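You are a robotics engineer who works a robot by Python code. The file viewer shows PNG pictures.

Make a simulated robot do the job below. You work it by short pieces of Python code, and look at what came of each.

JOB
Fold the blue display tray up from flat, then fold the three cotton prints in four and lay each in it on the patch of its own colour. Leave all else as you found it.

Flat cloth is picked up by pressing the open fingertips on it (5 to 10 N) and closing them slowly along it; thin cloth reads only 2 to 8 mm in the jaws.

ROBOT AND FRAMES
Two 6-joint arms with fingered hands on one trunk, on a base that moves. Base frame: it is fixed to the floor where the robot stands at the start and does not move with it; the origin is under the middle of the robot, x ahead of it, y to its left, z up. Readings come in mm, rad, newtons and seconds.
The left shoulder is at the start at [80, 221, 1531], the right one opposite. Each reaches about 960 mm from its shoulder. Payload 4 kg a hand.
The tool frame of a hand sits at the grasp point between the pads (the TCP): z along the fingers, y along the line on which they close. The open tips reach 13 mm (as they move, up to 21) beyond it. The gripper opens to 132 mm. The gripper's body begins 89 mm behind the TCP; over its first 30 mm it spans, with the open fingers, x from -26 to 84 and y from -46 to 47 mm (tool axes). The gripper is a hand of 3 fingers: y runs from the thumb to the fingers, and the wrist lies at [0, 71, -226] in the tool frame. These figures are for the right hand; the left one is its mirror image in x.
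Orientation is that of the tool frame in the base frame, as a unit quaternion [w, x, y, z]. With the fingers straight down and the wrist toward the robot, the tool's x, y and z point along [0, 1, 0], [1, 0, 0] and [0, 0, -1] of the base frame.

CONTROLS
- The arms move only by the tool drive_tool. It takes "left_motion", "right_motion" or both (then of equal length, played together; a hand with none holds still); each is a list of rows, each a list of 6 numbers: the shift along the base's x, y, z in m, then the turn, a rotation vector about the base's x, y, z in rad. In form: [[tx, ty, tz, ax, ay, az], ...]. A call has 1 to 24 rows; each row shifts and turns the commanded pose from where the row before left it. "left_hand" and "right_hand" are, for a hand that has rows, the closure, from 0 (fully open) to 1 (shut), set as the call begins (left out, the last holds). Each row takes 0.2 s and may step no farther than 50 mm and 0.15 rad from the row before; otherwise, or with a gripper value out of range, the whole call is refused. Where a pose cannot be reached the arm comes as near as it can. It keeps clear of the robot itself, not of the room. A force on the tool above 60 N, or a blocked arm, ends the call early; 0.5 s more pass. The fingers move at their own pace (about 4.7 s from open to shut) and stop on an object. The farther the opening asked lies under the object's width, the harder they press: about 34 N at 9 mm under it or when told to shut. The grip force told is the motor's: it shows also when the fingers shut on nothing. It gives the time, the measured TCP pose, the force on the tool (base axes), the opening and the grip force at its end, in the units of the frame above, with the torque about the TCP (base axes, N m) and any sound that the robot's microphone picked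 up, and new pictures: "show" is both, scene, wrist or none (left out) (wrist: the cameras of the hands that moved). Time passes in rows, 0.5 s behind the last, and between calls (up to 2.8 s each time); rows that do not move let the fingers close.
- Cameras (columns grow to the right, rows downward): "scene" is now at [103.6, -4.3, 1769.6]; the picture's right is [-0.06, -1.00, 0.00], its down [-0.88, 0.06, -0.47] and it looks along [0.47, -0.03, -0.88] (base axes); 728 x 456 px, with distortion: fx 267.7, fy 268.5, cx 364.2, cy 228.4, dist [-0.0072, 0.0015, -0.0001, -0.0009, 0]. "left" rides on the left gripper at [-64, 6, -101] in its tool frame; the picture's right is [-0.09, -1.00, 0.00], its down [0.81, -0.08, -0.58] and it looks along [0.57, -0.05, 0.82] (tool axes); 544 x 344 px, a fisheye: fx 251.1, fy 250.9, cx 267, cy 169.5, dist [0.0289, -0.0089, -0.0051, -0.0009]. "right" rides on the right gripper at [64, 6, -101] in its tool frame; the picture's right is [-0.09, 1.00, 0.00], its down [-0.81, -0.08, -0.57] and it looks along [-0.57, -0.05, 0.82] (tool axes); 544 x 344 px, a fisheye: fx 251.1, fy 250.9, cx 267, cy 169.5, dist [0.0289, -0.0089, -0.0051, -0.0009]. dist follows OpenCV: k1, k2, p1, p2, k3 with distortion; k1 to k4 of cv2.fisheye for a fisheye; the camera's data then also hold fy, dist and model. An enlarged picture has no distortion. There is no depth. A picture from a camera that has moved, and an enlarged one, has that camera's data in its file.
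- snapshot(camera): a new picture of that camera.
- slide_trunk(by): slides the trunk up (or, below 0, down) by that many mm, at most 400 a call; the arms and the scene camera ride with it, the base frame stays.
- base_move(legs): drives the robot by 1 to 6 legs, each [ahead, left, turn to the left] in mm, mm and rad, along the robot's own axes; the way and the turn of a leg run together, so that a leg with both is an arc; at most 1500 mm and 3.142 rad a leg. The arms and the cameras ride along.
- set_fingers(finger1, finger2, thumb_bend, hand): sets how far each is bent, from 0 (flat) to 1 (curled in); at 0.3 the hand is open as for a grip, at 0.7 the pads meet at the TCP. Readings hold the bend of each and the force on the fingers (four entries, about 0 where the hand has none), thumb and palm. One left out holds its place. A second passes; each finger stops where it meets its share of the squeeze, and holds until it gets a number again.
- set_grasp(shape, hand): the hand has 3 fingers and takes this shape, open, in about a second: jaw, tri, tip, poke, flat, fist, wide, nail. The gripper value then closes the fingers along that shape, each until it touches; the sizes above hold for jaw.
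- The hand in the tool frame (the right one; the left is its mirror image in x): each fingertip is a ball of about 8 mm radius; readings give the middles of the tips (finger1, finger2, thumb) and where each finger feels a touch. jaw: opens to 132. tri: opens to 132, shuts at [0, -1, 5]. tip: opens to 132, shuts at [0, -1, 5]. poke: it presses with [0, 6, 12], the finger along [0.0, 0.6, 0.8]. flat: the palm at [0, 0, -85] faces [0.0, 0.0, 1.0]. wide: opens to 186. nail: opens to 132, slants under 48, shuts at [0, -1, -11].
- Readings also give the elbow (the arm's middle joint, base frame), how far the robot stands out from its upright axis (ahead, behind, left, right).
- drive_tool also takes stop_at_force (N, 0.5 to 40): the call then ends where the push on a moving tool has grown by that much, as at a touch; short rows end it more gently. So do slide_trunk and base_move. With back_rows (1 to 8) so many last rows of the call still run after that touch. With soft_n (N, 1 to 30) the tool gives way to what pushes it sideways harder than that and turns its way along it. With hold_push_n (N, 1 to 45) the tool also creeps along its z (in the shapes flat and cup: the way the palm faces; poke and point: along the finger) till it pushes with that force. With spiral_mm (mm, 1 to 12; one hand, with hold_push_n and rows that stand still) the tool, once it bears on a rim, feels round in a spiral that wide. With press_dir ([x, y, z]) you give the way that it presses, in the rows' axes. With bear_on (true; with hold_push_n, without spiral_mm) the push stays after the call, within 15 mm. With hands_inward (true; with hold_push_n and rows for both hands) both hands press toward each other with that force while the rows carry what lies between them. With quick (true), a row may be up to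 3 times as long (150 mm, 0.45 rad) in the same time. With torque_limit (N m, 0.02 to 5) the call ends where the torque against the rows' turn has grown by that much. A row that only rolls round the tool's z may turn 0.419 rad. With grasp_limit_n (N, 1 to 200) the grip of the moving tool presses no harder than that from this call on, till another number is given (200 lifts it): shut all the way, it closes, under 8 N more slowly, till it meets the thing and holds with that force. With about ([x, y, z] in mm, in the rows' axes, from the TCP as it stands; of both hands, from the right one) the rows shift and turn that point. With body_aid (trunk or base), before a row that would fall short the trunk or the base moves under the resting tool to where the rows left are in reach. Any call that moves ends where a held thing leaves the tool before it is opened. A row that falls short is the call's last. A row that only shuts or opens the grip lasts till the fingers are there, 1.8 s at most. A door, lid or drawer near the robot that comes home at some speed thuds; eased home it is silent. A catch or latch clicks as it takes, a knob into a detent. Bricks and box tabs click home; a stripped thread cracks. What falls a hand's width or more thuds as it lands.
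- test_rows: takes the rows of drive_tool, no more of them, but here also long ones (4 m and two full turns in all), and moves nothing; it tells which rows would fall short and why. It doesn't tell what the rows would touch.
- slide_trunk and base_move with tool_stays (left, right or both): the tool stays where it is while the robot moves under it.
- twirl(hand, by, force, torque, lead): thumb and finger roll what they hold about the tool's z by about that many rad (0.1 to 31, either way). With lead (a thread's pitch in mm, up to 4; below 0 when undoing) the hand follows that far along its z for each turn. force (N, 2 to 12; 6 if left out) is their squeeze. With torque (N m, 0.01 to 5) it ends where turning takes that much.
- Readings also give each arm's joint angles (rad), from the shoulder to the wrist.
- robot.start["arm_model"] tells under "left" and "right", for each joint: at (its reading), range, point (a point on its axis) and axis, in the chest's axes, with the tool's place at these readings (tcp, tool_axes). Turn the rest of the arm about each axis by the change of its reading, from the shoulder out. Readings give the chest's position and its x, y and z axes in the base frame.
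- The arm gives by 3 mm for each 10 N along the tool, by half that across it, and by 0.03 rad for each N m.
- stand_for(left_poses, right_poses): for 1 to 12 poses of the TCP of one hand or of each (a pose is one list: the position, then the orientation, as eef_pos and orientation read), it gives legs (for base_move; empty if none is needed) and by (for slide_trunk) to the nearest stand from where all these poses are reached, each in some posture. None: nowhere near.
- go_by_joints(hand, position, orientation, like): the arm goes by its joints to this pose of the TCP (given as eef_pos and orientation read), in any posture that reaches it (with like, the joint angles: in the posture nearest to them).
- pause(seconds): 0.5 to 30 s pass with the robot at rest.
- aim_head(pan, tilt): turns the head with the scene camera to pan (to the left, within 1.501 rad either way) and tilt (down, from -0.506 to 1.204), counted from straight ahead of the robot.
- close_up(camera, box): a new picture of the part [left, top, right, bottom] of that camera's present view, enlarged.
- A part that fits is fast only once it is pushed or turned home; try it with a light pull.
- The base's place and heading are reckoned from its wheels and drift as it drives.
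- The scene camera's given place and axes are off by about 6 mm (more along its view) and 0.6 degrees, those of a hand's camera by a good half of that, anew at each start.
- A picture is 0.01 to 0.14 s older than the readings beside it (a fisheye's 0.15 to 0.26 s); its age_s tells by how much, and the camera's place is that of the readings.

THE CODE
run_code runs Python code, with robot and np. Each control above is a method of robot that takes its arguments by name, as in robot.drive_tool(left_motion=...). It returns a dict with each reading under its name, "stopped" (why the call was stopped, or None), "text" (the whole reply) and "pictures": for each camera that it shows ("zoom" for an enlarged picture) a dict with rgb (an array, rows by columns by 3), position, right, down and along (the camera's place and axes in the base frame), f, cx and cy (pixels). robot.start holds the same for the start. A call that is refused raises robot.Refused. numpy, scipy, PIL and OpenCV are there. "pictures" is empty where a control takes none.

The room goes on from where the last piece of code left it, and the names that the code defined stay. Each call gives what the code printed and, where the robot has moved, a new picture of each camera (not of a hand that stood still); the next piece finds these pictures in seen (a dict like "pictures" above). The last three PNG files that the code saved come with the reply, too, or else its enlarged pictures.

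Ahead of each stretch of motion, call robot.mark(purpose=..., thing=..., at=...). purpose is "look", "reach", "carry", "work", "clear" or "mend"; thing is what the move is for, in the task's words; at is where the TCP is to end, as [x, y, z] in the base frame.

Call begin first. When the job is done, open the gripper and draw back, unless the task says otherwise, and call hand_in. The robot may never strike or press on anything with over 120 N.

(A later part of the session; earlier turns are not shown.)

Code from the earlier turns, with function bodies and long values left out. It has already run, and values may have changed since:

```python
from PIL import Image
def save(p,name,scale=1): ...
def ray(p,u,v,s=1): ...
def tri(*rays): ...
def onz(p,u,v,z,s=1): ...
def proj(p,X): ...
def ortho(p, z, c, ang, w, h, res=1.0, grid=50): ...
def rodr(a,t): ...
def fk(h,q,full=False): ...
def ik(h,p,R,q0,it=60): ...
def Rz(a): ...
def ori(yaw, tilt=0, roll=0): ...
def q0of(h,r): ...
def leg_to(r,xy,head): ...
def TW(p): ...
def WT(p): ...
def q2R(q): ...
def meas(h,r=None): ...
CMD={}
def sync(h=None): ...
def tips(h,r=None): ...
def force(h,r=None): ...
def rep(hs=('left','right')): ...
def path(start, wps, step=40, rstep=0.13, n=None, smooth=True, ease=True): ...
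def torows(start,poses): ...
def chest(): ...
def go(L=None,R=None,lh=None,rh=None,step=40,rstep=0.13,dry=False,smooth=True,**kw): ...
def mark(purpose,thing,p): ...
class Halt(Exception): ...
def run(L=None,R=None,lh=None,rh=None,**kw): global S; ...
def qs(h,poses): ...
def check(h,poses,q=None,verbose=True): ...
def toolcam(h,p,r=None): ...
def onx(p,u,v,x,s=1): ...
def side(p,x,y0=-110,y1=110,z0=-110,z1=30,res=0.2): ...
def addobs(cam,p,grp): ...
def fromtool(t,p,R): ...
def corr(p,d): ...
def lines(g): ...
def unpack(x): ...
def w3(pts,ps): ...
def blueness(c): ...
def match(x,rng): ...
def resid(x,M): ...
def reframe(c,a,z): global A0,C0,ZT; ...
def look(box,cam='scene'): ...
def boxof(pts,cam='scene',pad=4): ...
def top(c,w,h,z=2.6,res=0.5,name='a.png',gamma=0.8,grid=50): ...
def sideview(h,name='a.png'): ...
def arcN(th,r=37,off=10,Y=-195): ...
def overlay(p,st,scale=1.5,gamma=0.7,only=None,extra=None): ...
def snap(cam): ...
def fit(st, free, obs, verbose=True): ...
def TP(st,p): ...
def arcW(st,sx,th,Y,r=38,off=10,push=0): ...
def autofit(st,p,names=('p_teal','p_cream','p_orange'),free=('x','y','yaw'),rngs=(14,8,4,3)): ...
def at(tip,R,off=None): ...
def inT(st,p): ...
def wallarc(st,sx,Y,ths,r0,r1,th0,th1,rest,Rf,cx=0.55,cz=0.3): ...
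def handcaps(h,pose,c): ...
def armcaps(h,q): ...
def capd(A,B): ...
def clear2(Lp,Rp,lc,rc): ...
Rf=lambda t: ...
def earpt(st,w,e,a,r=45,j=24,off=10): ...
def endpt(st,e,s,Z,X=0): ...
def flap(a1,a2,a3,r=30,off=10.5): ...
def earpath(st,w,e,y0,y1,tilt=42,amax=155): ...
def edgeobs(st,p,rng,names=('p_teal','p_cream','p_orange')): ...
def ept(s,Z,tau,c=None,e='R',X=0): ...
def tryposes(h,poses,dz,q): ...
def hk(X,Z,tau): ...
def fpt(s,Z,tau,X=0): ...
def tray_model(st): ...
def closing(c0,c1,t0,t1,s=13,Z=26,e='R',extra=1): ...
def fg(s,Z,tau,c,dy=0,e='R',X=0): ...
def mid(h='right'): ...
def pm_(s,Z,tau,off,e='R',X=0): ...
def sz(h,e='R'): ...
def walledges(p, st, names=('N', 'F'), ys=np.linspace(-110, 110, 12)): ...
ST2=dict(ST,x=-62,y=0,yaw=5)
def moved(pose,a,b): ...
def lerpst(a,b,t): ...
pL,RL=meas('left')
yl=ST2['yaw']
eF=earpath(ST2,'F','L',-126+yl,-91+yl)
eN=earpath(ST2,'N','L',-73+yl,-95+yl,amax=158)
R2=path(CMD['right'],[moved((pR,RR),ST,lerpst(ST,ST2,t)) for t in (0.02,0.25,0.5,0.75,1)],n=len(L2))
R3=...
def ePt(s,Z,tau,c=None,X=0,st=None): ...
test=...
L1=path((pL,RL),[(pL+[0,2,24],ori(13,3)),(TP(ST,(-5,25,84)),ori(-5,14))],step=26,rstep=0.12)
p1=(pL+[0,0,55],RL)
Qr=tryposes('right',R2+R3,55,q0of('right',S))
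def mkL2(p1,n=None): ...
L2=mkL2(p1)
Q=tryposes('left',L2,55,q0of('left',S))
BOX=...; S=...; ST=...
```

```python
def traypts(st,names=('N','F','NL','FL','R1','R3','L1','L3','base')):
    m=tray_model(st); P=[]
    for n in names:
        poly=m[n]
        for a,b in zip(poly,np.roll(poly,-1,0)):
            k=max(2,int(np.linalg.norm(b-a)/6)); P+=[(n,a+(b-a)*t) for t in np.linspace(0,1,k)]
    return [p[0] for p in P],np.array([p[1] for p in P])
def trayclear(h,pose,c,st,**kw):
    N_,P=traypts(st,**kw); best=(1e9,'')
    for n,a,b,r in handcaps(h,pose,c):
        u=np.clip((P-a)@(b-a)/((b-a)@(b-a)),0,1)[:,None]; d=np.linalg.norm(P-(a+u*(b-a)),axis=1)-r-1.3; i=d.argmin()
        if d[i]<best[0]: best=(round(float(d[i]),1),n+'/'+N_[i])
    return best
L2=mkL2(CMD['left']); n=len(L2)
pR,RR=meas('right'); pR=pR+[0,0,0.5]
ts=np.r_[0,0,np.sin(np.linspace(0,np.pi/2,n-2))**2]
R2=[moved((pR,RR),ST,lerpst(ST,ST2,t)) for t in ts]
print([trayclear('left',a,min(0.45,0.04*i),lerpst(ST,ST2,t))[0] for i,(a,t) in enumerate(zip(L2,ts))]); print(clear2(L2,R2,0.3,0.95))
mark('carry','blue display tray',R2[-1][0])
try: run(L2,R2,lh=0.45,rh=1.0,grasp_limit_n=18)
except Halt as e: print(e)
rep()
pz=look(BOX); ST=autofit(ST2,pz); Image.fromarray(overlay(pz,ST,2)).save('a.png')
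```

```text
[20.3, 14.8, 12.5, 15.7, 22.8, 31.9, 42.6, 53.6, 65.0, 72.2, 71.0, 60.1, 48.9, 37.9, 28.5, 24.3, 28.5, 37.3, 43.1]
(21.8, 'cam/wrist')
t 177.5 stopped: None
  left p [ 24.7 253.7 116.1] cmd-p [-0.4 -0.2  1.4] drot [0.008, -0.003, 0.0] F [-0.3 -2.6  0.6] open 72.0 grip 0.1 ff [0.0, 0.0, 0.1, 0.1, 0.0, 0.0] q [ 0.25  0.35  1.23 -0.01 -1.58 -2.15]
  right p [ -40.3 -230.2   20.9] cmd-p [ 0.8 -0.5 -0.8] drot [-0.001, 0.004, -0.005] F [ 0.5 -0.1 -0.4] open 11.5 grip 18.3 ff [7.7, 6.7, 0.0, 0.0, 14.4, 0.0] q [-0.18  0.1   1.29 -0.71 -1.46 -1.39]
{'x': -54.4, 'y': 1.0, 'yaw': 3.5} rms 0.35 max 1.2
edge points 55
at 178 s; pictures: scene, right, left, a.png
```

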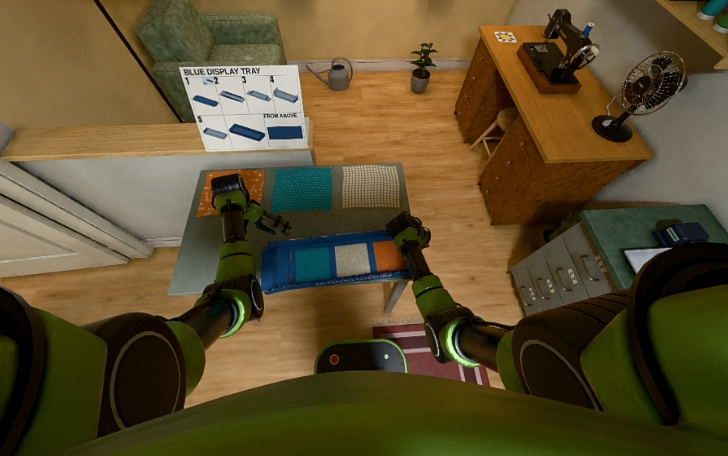

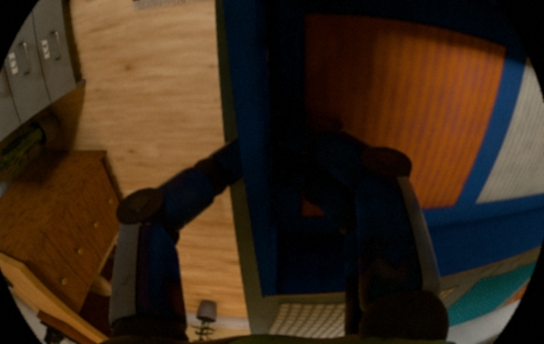

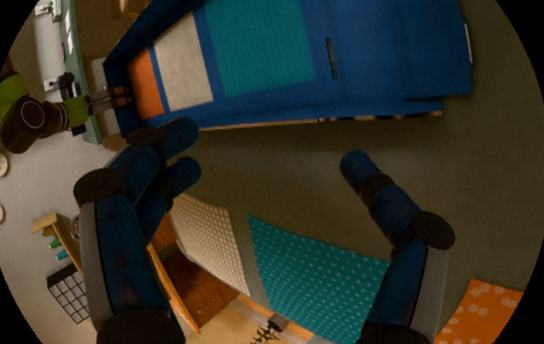

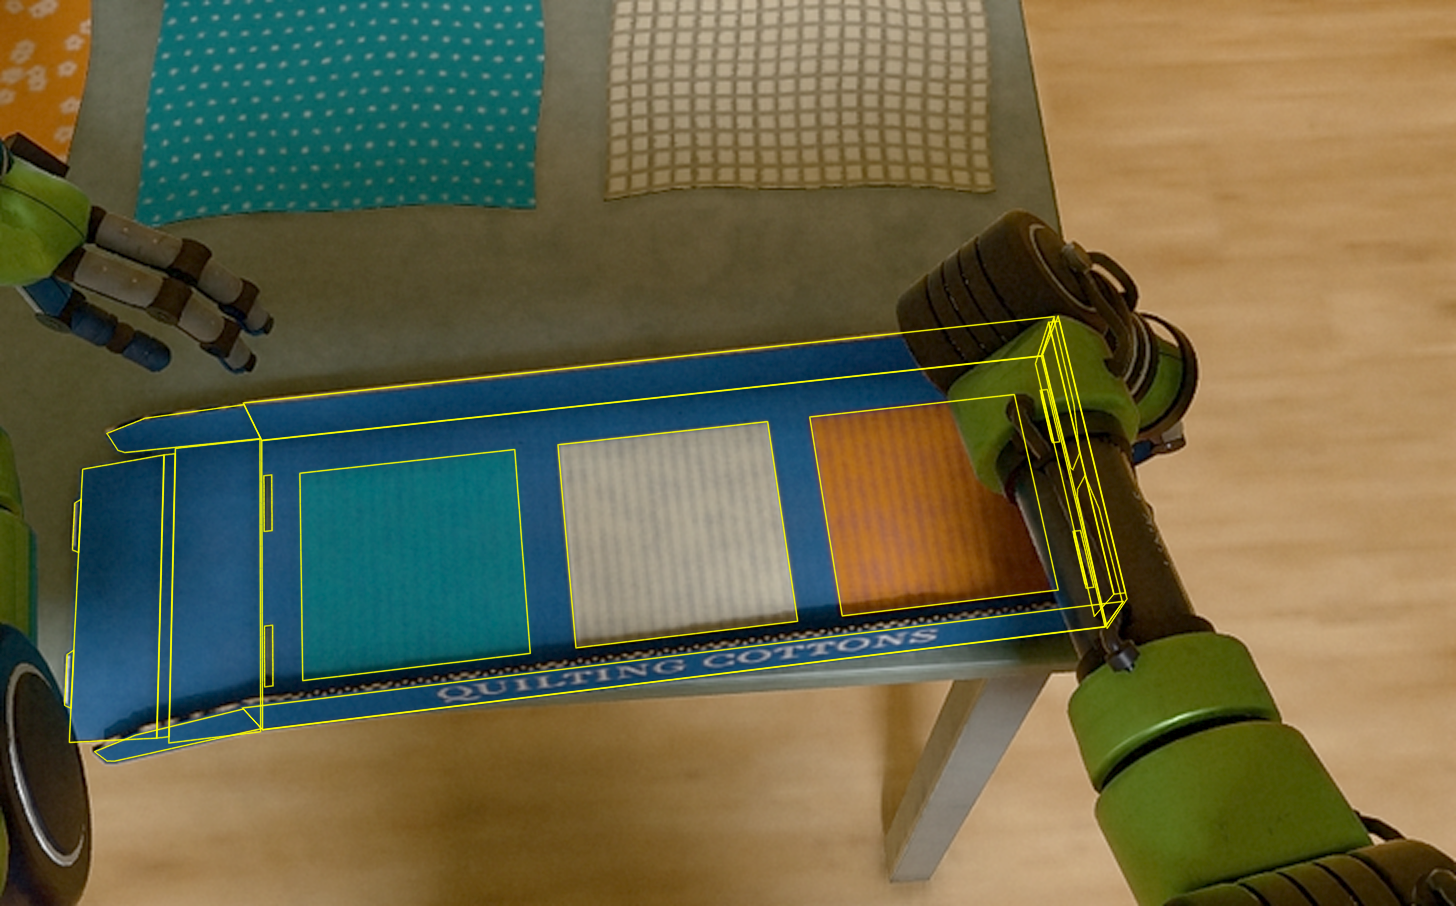

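```python
pR,RR=CMD['right']
R2=[(pR+[-2*t,0,0],Rz(np.radians(1.7*t))@RR) for t in (0.3,0.7,1)]
run(None,R2); rep(['right'])
pz=look(BOX); ST=autofit(ST,pz); print(endpt(ST,'L',103,0,-81))
pa=look([255,232,310,300]); pl=snap('left')
Image.fromarray(overlay(pa,ST,2,0.6)).save('a.png'); Image.fromarray(overlay(pl,ST,2.4,0.55)).save('b.png')
```

```text
t 178.4 stopped: None
  right p [ -41.9 -230.3   20.7] cmd-p [ 0.5 -0.4 -0.6] drot [-0.001, 0.004, 0.004] F [ 1.3  0.3 -0.1] open 11.5 grip 18.3 ff [8.1, 6.3, 0.0, 0.0, 14.7, 0.0] q [-0.18  0.09  1.3  -0.72 -1.45 -1.4 ]
{'x': -55.3, 'y': 0.4, 'yaw': 3.3} rms 0.33 max 0.9
edge points 56
[-155.65  333.68    0.  ]
at 178 s; pictures: scene, a.png, b.png
```

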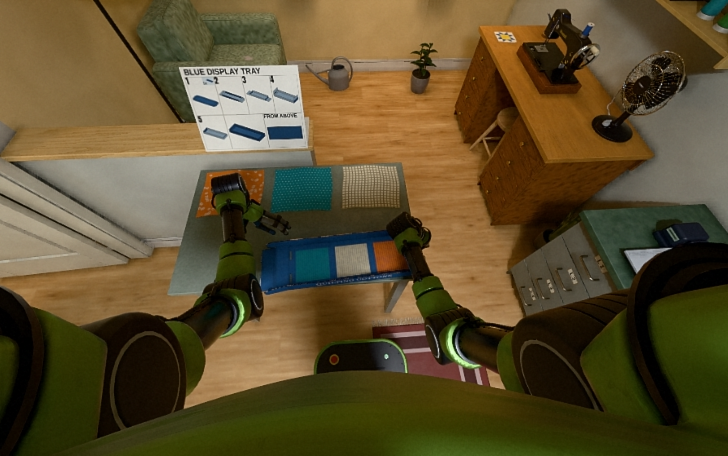

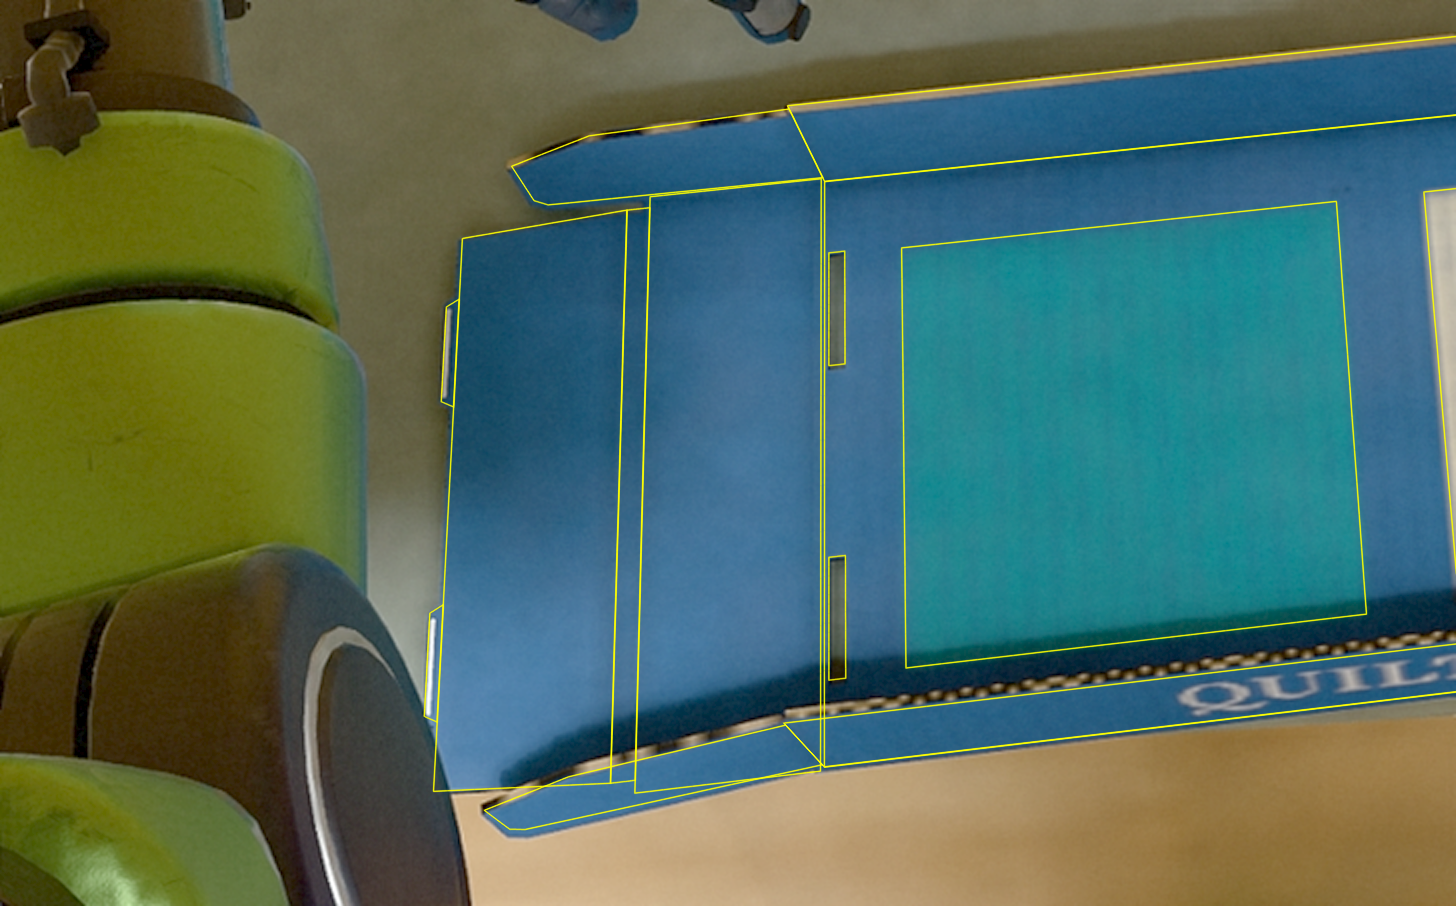

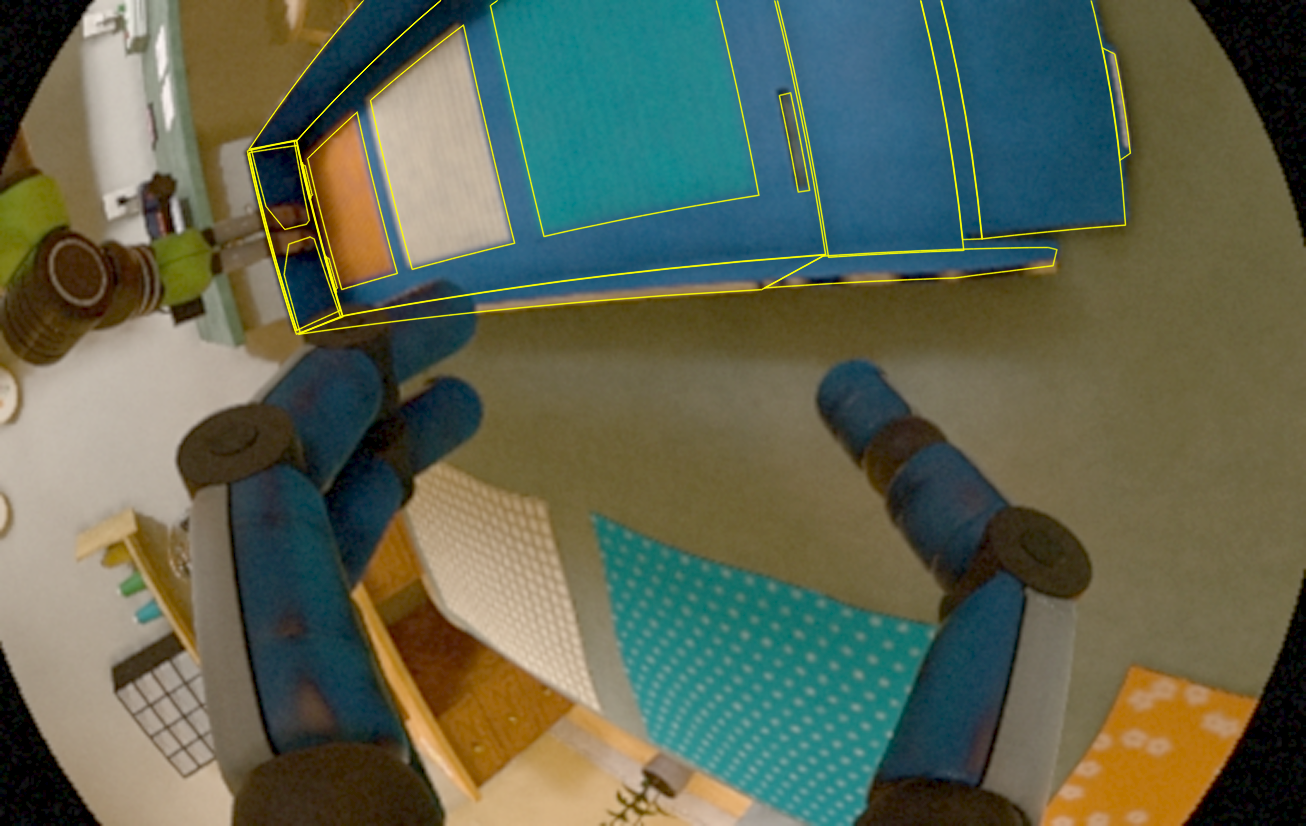

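```python
ST.update(N=90.5,F=88.5,NL=-8); yl=ST['yaw']
pR,RR=CMD['right']; Rh=ori(90+yl); hp=TP(ST,(0,-55,0))
R3=[CMD['right']]*2+path(CMD['right'],[(pR+[0,1,22],RR),(pR+[0,6,56],Rh),(hp+[0,-95,78],Rh),(hp+[0,-14,42],Rh),(hp+[0,0,16],Rh)],step=22)+[(hp+[0,0,z],Rh) for z in (11,8)]
cs=[max(0.25,0.92-0.0425*i) for i in range(len(R3))]
print(len(R3),[trayclear('right',a,c,ST,names=('N','F','R1','R3'))[0] for a,c in zip(R3,cs)])
ST3=dict(ST,x=ST['x']-15)
R4=[(hp+[-d,0,8],Rh) for d in (4,10,16,17.5)]
eF=earpath(ST3,'F','L',-126+yl,-91+yl)
L4=path(CMD['left'],[at(earpt(ST3,'F','L',-32,r=50),ori(-126+yl,42))],n=4)
print([trayclear('left',a,0.45,ST)[0] for a in L4],clear2(L4+eF,R4,0.45,0.25))
mark('reach','floor of the blue display tray',R3[-1][0])
run(None,R3,rh=0.25,grasp_limit_n=200); rep(['right']); print(inT(ST,tips('right')))
pz=look(BOX); ST=autofit(ST,pz); Image.fromarray(overlay(pz,ST,2)).save('a.png')
```

```text
17 [6.6, 8.7, 12.7, 5.5, 15.4, 13.9, 14.0, 27.2, 44.0, 59.6, 63.6, 63.6, 63.8, 63.6, 59.8, 54.9, 52.0]
[27.0, 12.8, 12.1, 17.3] (116.8, 'f0/wrist')
t 183.7 stopped: None
  right p [-51.9 -53.5  15.9] cmd-p [-0.2 -1.  -7.9] drot [-0.012, 0.004, -0.004] F [-3.5 -3.3 20.5] open 97.2 grip 0.0 ff [7.1, 6.1, 0.1, 0.0, 7.5, 0.0] q [-0.56  0.26  1.07 -0.59 -1.66 -1.05]
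[[ -11.5     3.37   11.4 ]
 [  11.81    1.85   11.68]
 [   1.03 -112.59   11.14]]
{'x': -56.0, 'y': 0.7, 'yaw': 3.1} rms 0.49 max 1.0
edge points 36
at 184 s; pictures: scene, right, a.png
```

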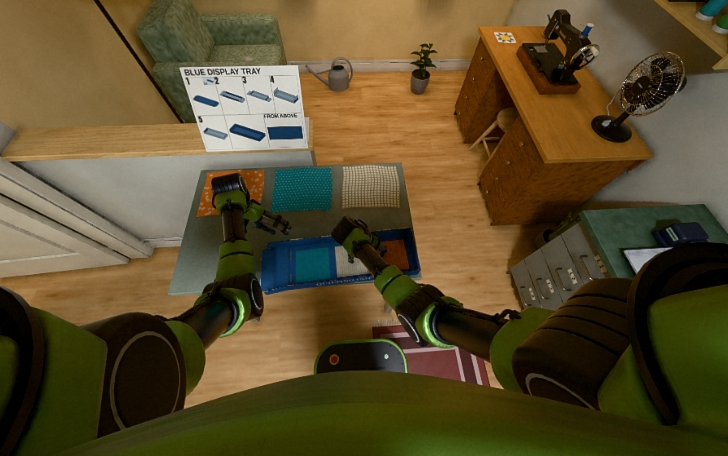

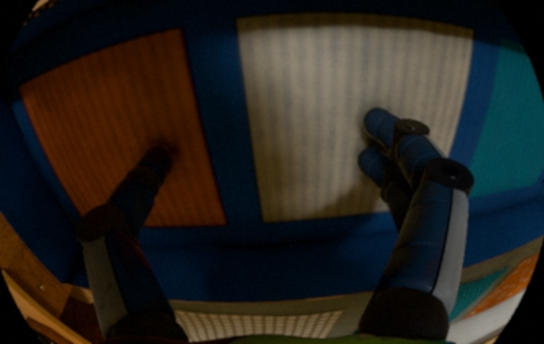

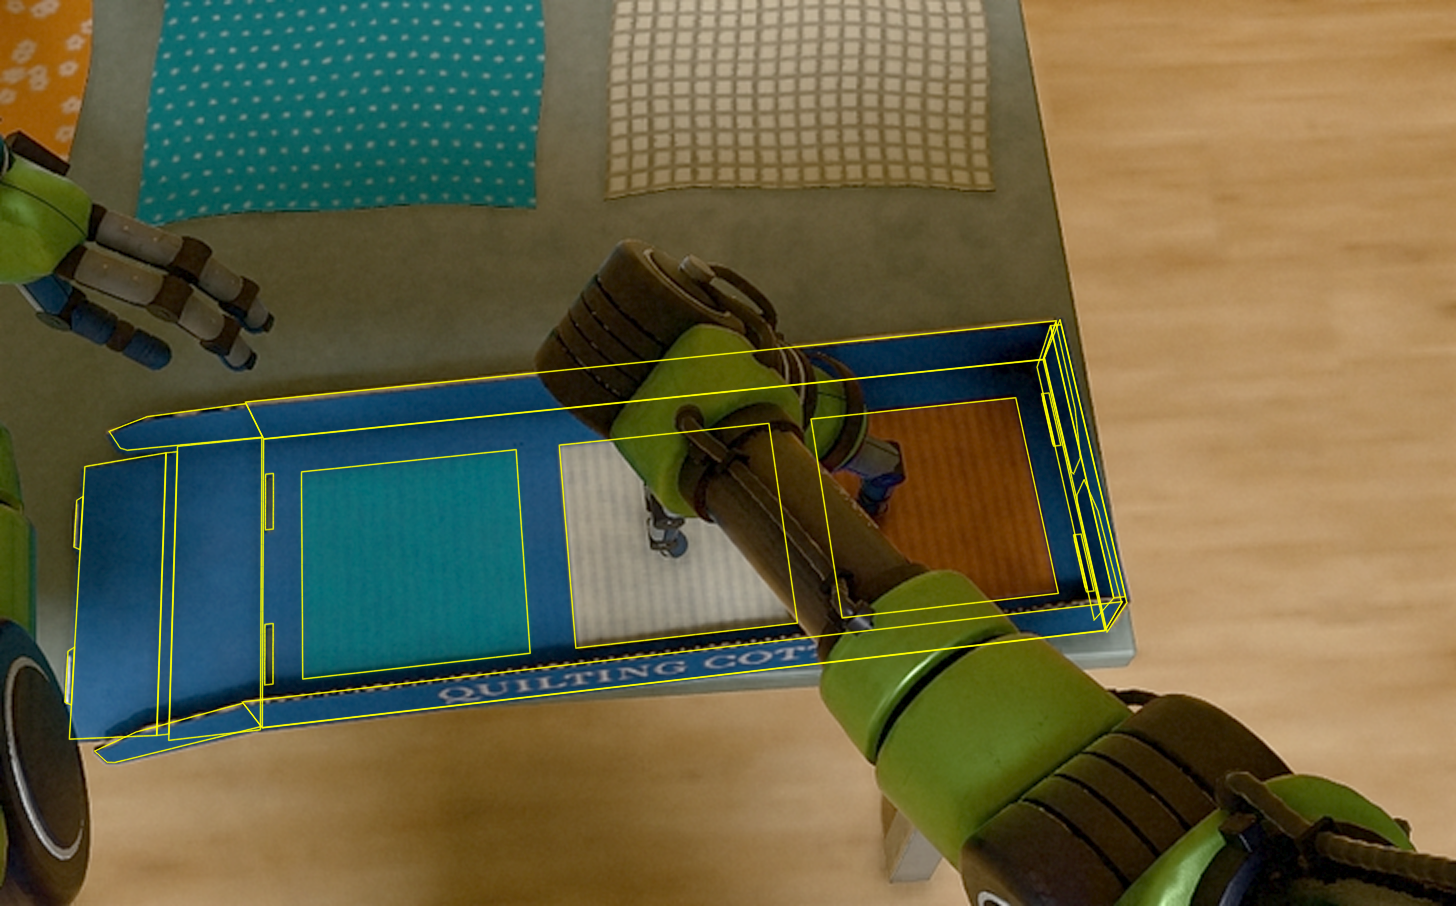

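```python
R4=[(hp+[-d,0,z],Rh) for d,z in ((3,10),(9,11),(15,11),(21,11),(19,9),(18,8))]
ST3=dict(ST,x=ST['x']-16)
L4=path(CMD['left'],[at(earpt(ST3,'F','L',-34,r=50),ori(-126+yl,42))],n=6)
mark('reach','far left ear of the blue display tray',L4[-1][0])
run(L4,R4); rep()
pz=look(BOX); ST=autofit(ST3,pz); Image.fromarray(overlay(pz,ST,2)).save('a.png'); print(endpt(ST,'L',103,0,-81),inT(ST,tips('left')))
pl=snap('left'); Image.fromarray(overlay(pl,ST,2.4,0.55)).save('b.png')
```

```text
t 186.2 stopped: None
  left p [ 20.1 252.7  58.3] cmd-p [ 0.4 -0.   0.5] drot [0.003, 0.003, -0.002] F [-0.3 -1.8  0.3] open 72.0 grip 0.1 ff [0.0, 0.0, 0.0, 0.1, 0.1, 0.1] q [ 0.23  0.46  0.89  0.01 -1.36 -2.35]
  right p [-69.  -51.5  16.7] cmd-p [-1.2 -3.  -8.7] drot [-0.003, 0.007, -0.006] F [-1.6  0.6 21.6] open 89.5 grip 0.8 ff [6.0, 4.9, 0.0, 0.0, 10.9, 0.0] q [-0.58  0.21  1.13 -0.59 -1.69 -1.03]
{'x': -57.9, 'y': 0.8, 'yaw': 3.8} rms 0.46 max 0.8
edge points 31
[-161.16  333.19    0.  ] [[ 63.7  224.01  83.58]
 [ 82.85 209.87  84.25]
 [111.9  271.49  24.82]]
at 186 s; pictures: scene, right, left, a.png, b.png
```

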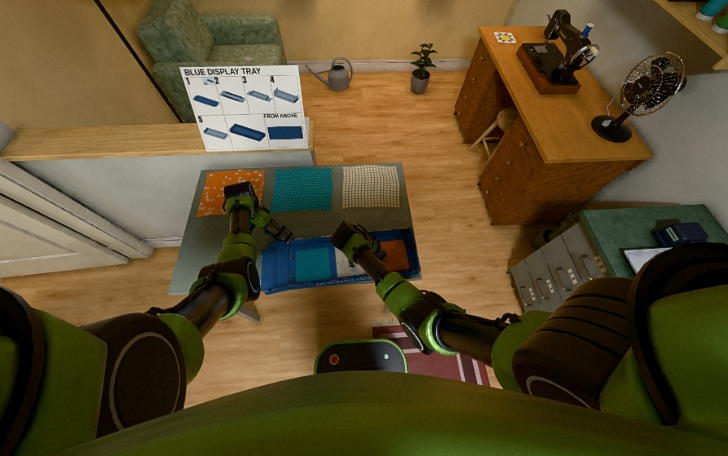

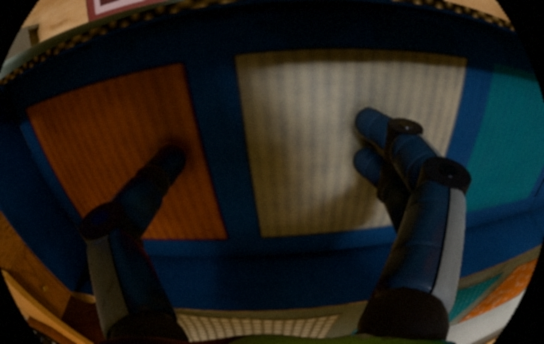

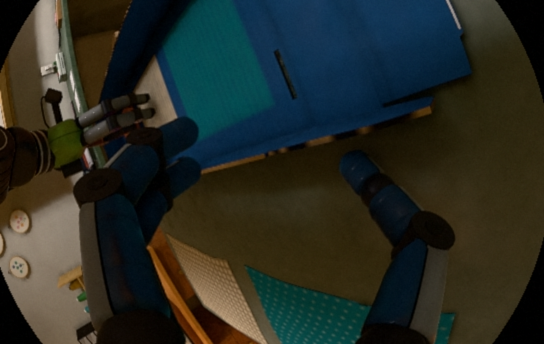

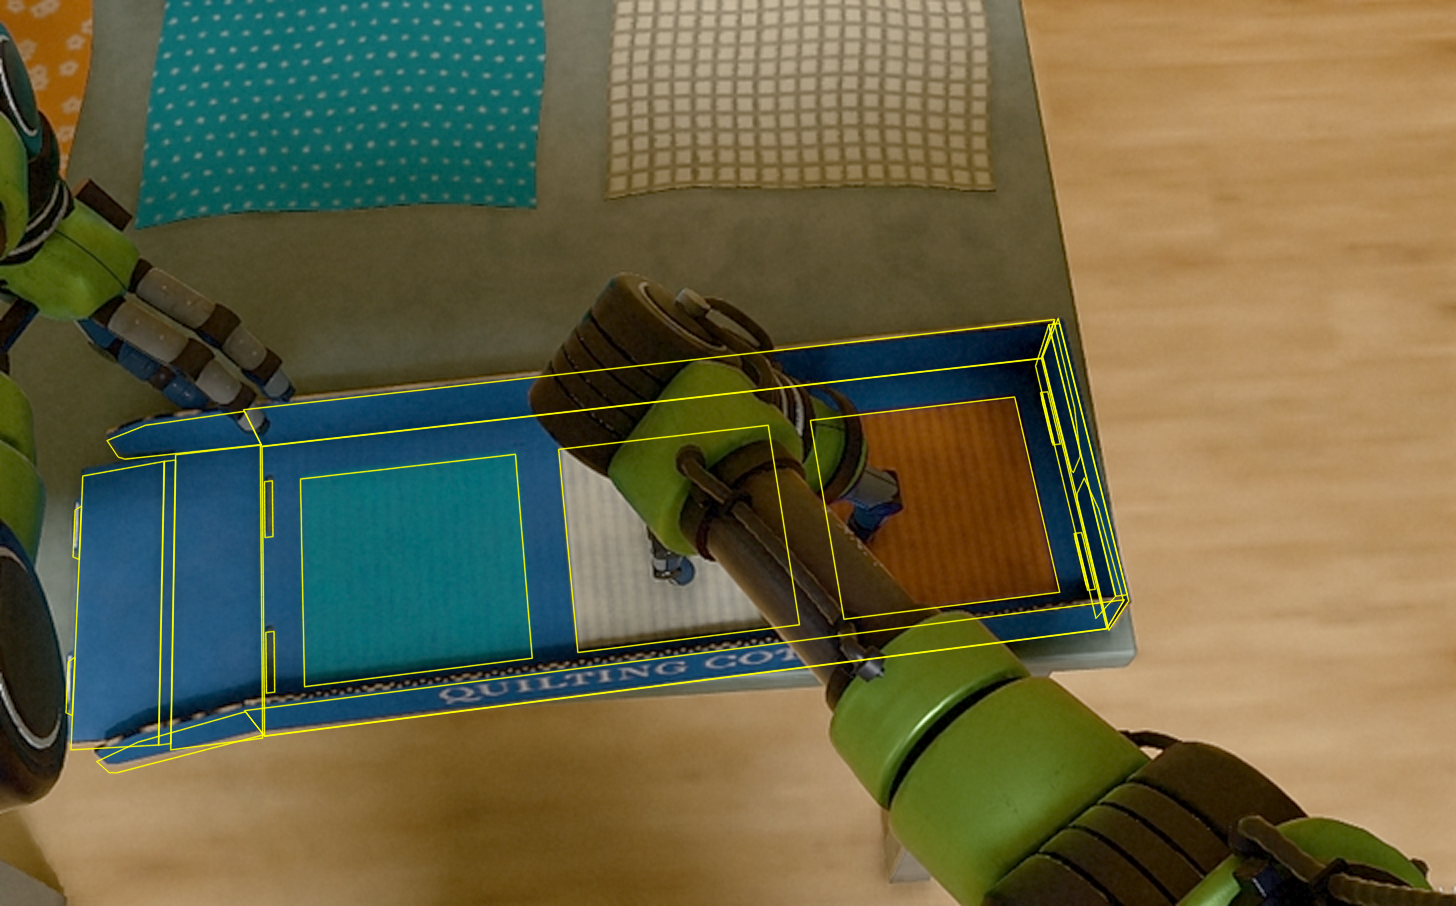

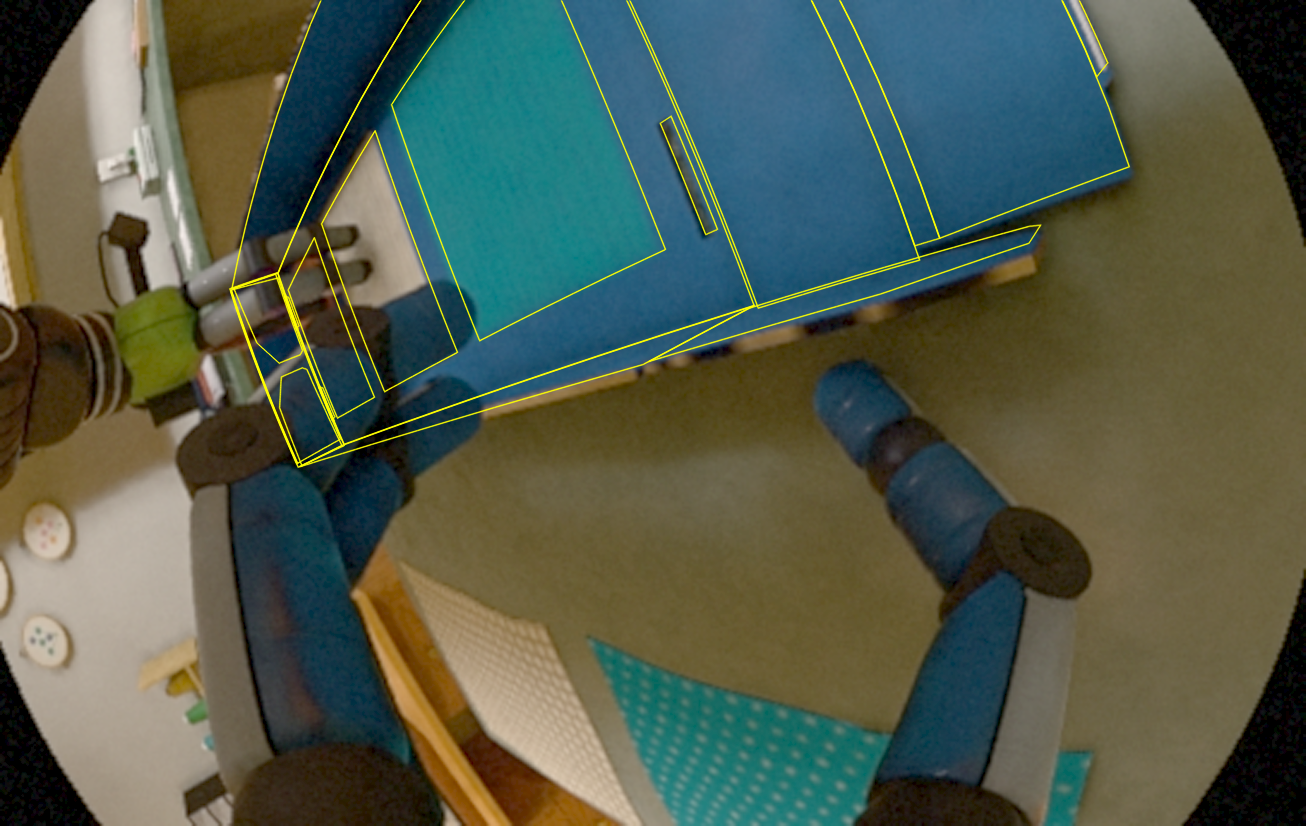

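```python
ST.update(x=-56.0,y=0.7,yaw=3.1); s1=autofit(ST,pl,names=('p_teal',))
Rl=ori(-123,42); pr0=CMD['right'][0]
Lp=[at(TP(ST,q),Rl) for q in ((106,250,22),(104,230,17),(100,224,16),(94,224,16),(88,224,16),(83,224,16),(83,224,16),(88,228,17),(94,245,20))]
Rp=[(np.r_[pr0[:2]+[1,2],z],Rh) for z in (13,18,19,19,19,19,15,10,8)]
mark('carry','blue display tray',Lp[5][0])
run(Lp,Rp); rep()
pz=look(BOX); ST=autofit(dict(ST,x=-62,yaw=5),pz); pl=snap('left'); s1=autofit(ST,pl,names=('p_teal',)); Image.fromarray(overlay(pz,ST,2)).save('a.png'); print(endpt(ST,'L',103,0,-81),inT(ST,tips('left')))
Image.fromarray(overlay(pl,ST,2.4,0.55)).save('b.png')
```

```text
{'x': -59.8, 'y': -1.8, 'yaw': 3.6} rms 0.21 max 0.8
edge points 16
t 188.6 stopped: None
  left p [  7.6 224.2  53.4] cmd-p [ 0.3  0.6 -0.2] drot [0.004, 0.001, 0.001] F [-0.9 -2.3  0.4] open 72.2 grip 0.1 ff [0.0, 0.1, 0.1, 0.0, 0.0, 0.1] q [ 0.19  0.4   0.96  0.01 -1.38 -2.32]
  right p [-68.8 -51.4  15.5] cmd-p [-0.3 -1.1 -7.5] drot [-0.014, 0.004, -0.004] F [-3.1 -2.9 18.9] open 95.0 grip 0.1 ff [6.5, 6.0, 0.1, 0.1, 6.6, 0.0] q [-0.58  0.22  1.13 -0.58 -1.68 -1.04]
{'x': -61.1, 'y': -1.0, 'yaw': 4.4} rms 0.46 max 1.0
edge points 39
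{'x': -63.1, 'y': -2.3, 'yaw': 5.4} rms 0.26 max 0.6
edge points 18
[-167.83  330.29    0.  ] [[ 54.57 197.7   78.76]
 [ 73.44 183.2   79.41]
 [103.58 244.19  19.87]]
at 189 s; pictures: scene, right, left, a.png, b.png
```

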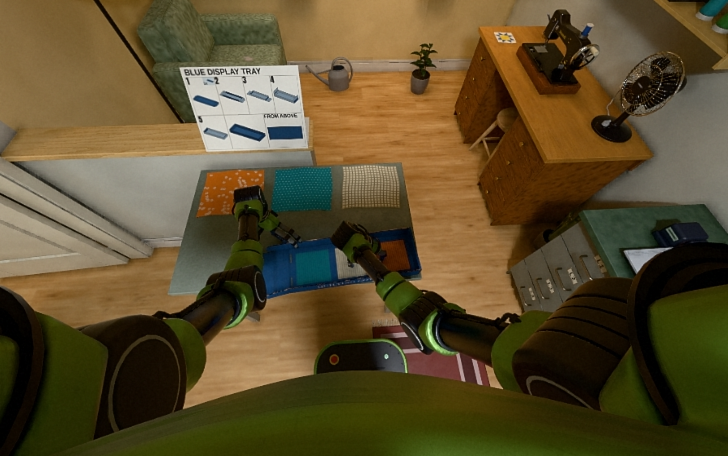

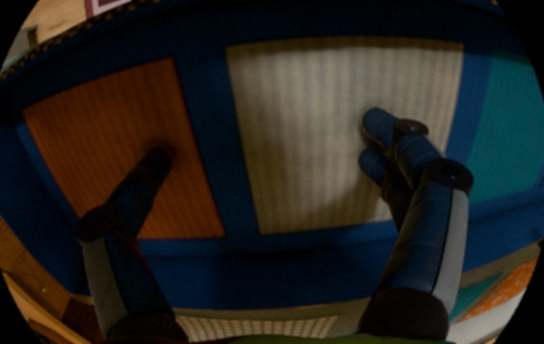

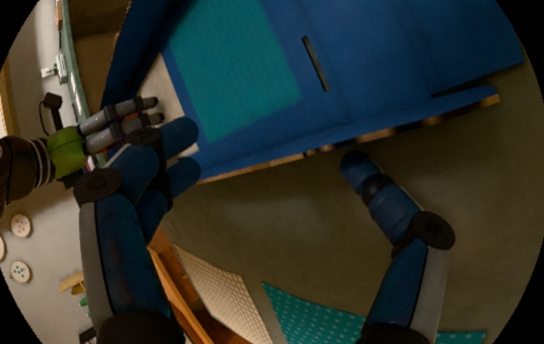

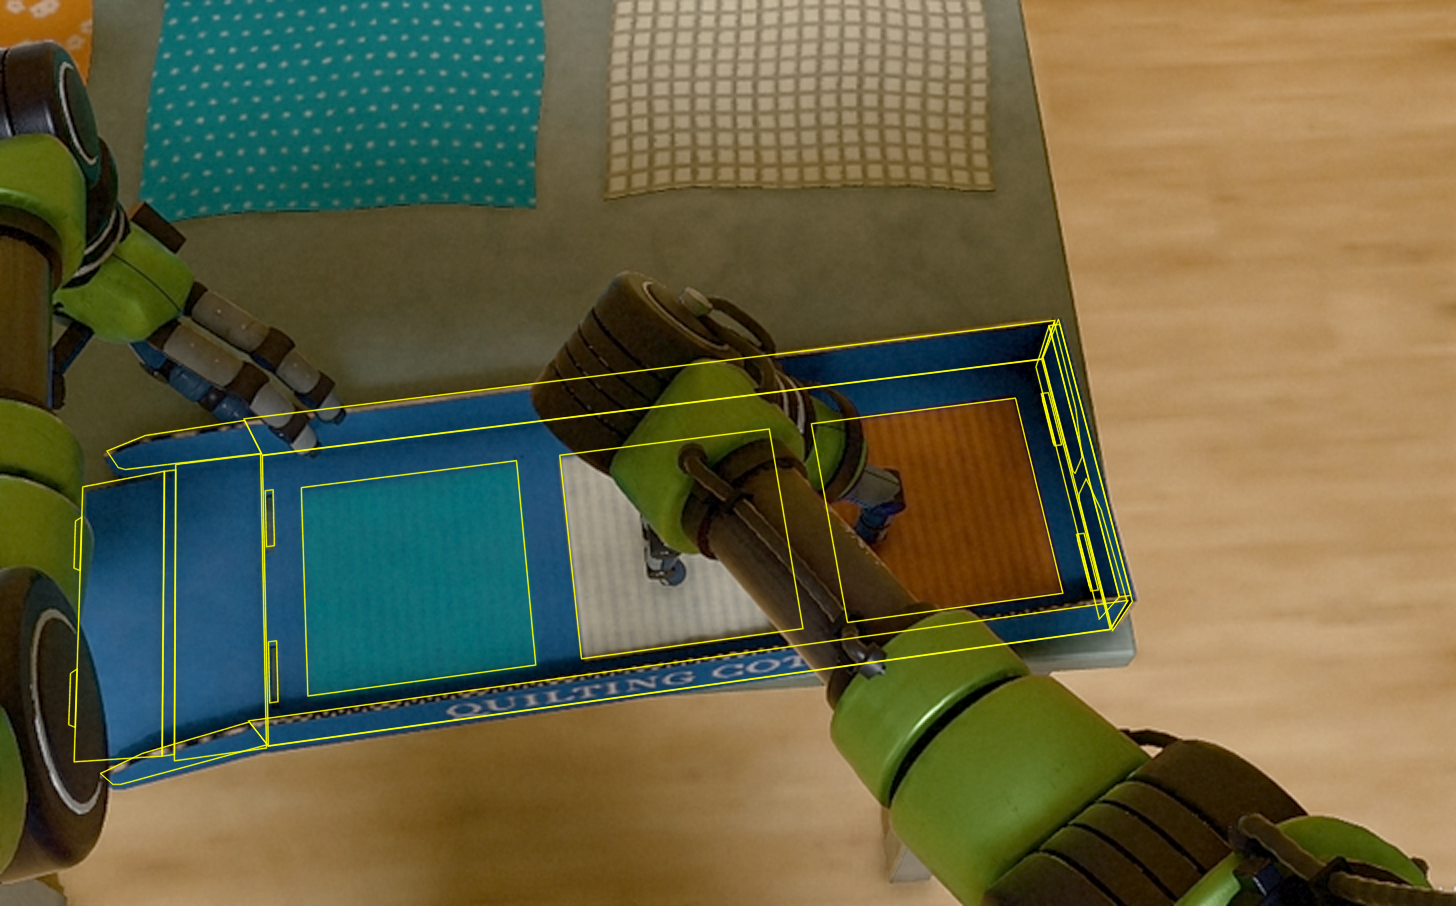

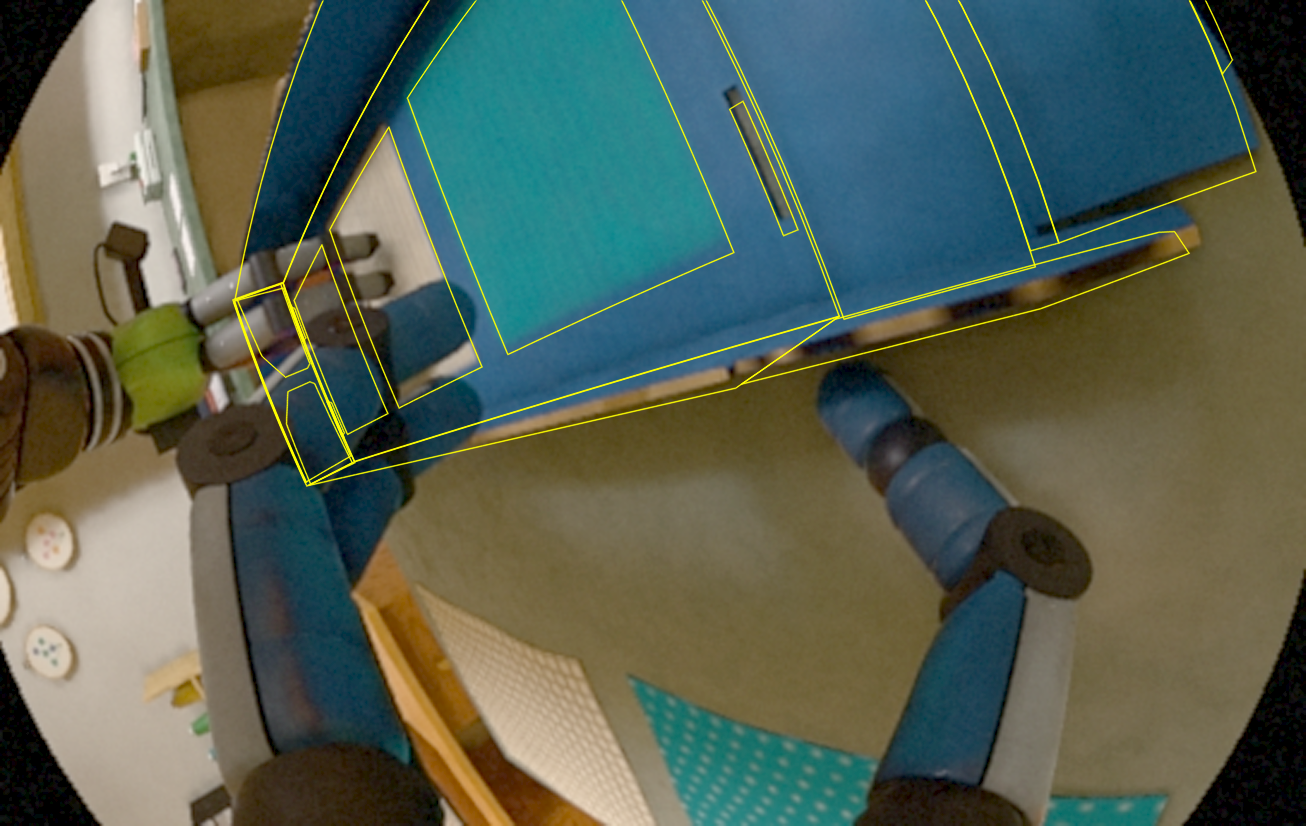

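```python
ST.update(x=-62.3,y=-1.3,yaw=4.6,N=90,F=88.5); yl=ST['yaw']
def oL(rel,t): return ori(-rel+ST['yaw'],t)
eF=earpath(ST,'F','L',-126+yl,-91+yl,amax=157)
eF=path(CMD['left'],[eF[0]],step=20)+eF[1:]
back=path(eF[-1],[at(earpt(ST,'F','L',115,r=46),oL(90,42)),at(endpt(ST,'L',30,48,40),oL(86,41)),at(endpt(ST,'L',50,70,-50),oL(79,40)),at(endpt(ST,'L',50,68,-116),oL(74,40)),at(earpt(ST,'N','L',-38,r=50),oL(73,42))],step=30)
print(check('left',eF+back),clear2(eF+back,[CMD['right']],0.45,0.25))
print([trayclear('left',a,0.45,ST,names=('N','F','NL'))[0] for a in eF+back])
mark('work','far left ear of the blue display tray',eF[-1][0])
run(eF); rep(['left']); pa=snap('left')
mark('reach','near left ear of the blue display tray',back[-1][0])
run(back); rep()
pz=look(BOX); ST=autofit(ST,pz); ST['FL']=82; pl=snap('left')
Image.fromarray(overlay(pa,dict(ST,FL=157),2,0.5)).save('a.png'); Image.fromarray(overlay(pz,ST,2)).save('b.png'); Image.fromarray(overlay(pl,ST,2,0.5)).save('c.png')
```

```text
left n 22 err [0.02 0.  ] margin [1.41 0.77 0.59 2.84 0.36 0.66] min|q5| 1.37 end [ 0.45 -0.38  1.86  0.02 -1.47 -1.62]
True (114.4, 'f0/wrist')
[24.3, 27.8, 30.8, 37.0, 38.5, 38.0, 37.6, 35.7, 30.0, 22.3, 15.4, 27.2, 37.4, 44.6, 58.0, 86.7, 57.1, 31.3, 16.3, 23.7, 21.9, 25.6]
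t 191.5 stopped: None
  left p [-15.2 171.1  60.7] cmd-p [-0.1  0.3 -0.3] drot [0.004, 0.005, -0.0] F [-3.  -1.7  1.6] open 71.0 grip 0.0 ff [0.1, 0.0, 0.1, 0.0, 0.7, 0.0] q [ 0.13  0.12  1.37  0.02 -1.49 -1.62]
t 195.0 stopped: None
  left p [-198.   228.9   59.6] cmd-p [ 0.1 -0.9  0.2] drot [-0.001, 0.006, 0.0] F [-2.2 -2.7  2.1] open 71.8 grip 0.0 ff [0.0, 0.0, 0.0, 0.1, 0.0, 0.0] q [ 0.46 -0.39  1.87  0.02 -1.46 -1.63]
  right p [-68.6 -51.6  16. ] cmd-p [-0.5 -0.9 -8. ] drot [-0.011, 0.006, -0.004] F [-2.  -2.8 18.2] open 98.4 grip 0.1 ff [6.6, 4.7, 0.0, 0.0, 7.3, 0.1] q [-0.58  0.22  1.13 -0.58 -1.68 -1.03]
{'x': -61.9, 'y': -0.7, 'yaw': 4.7} rms 0.44 max 0.9
edge points 29
at 195 s; pictures: scene, right, left, a.png, b.png, c.png
```

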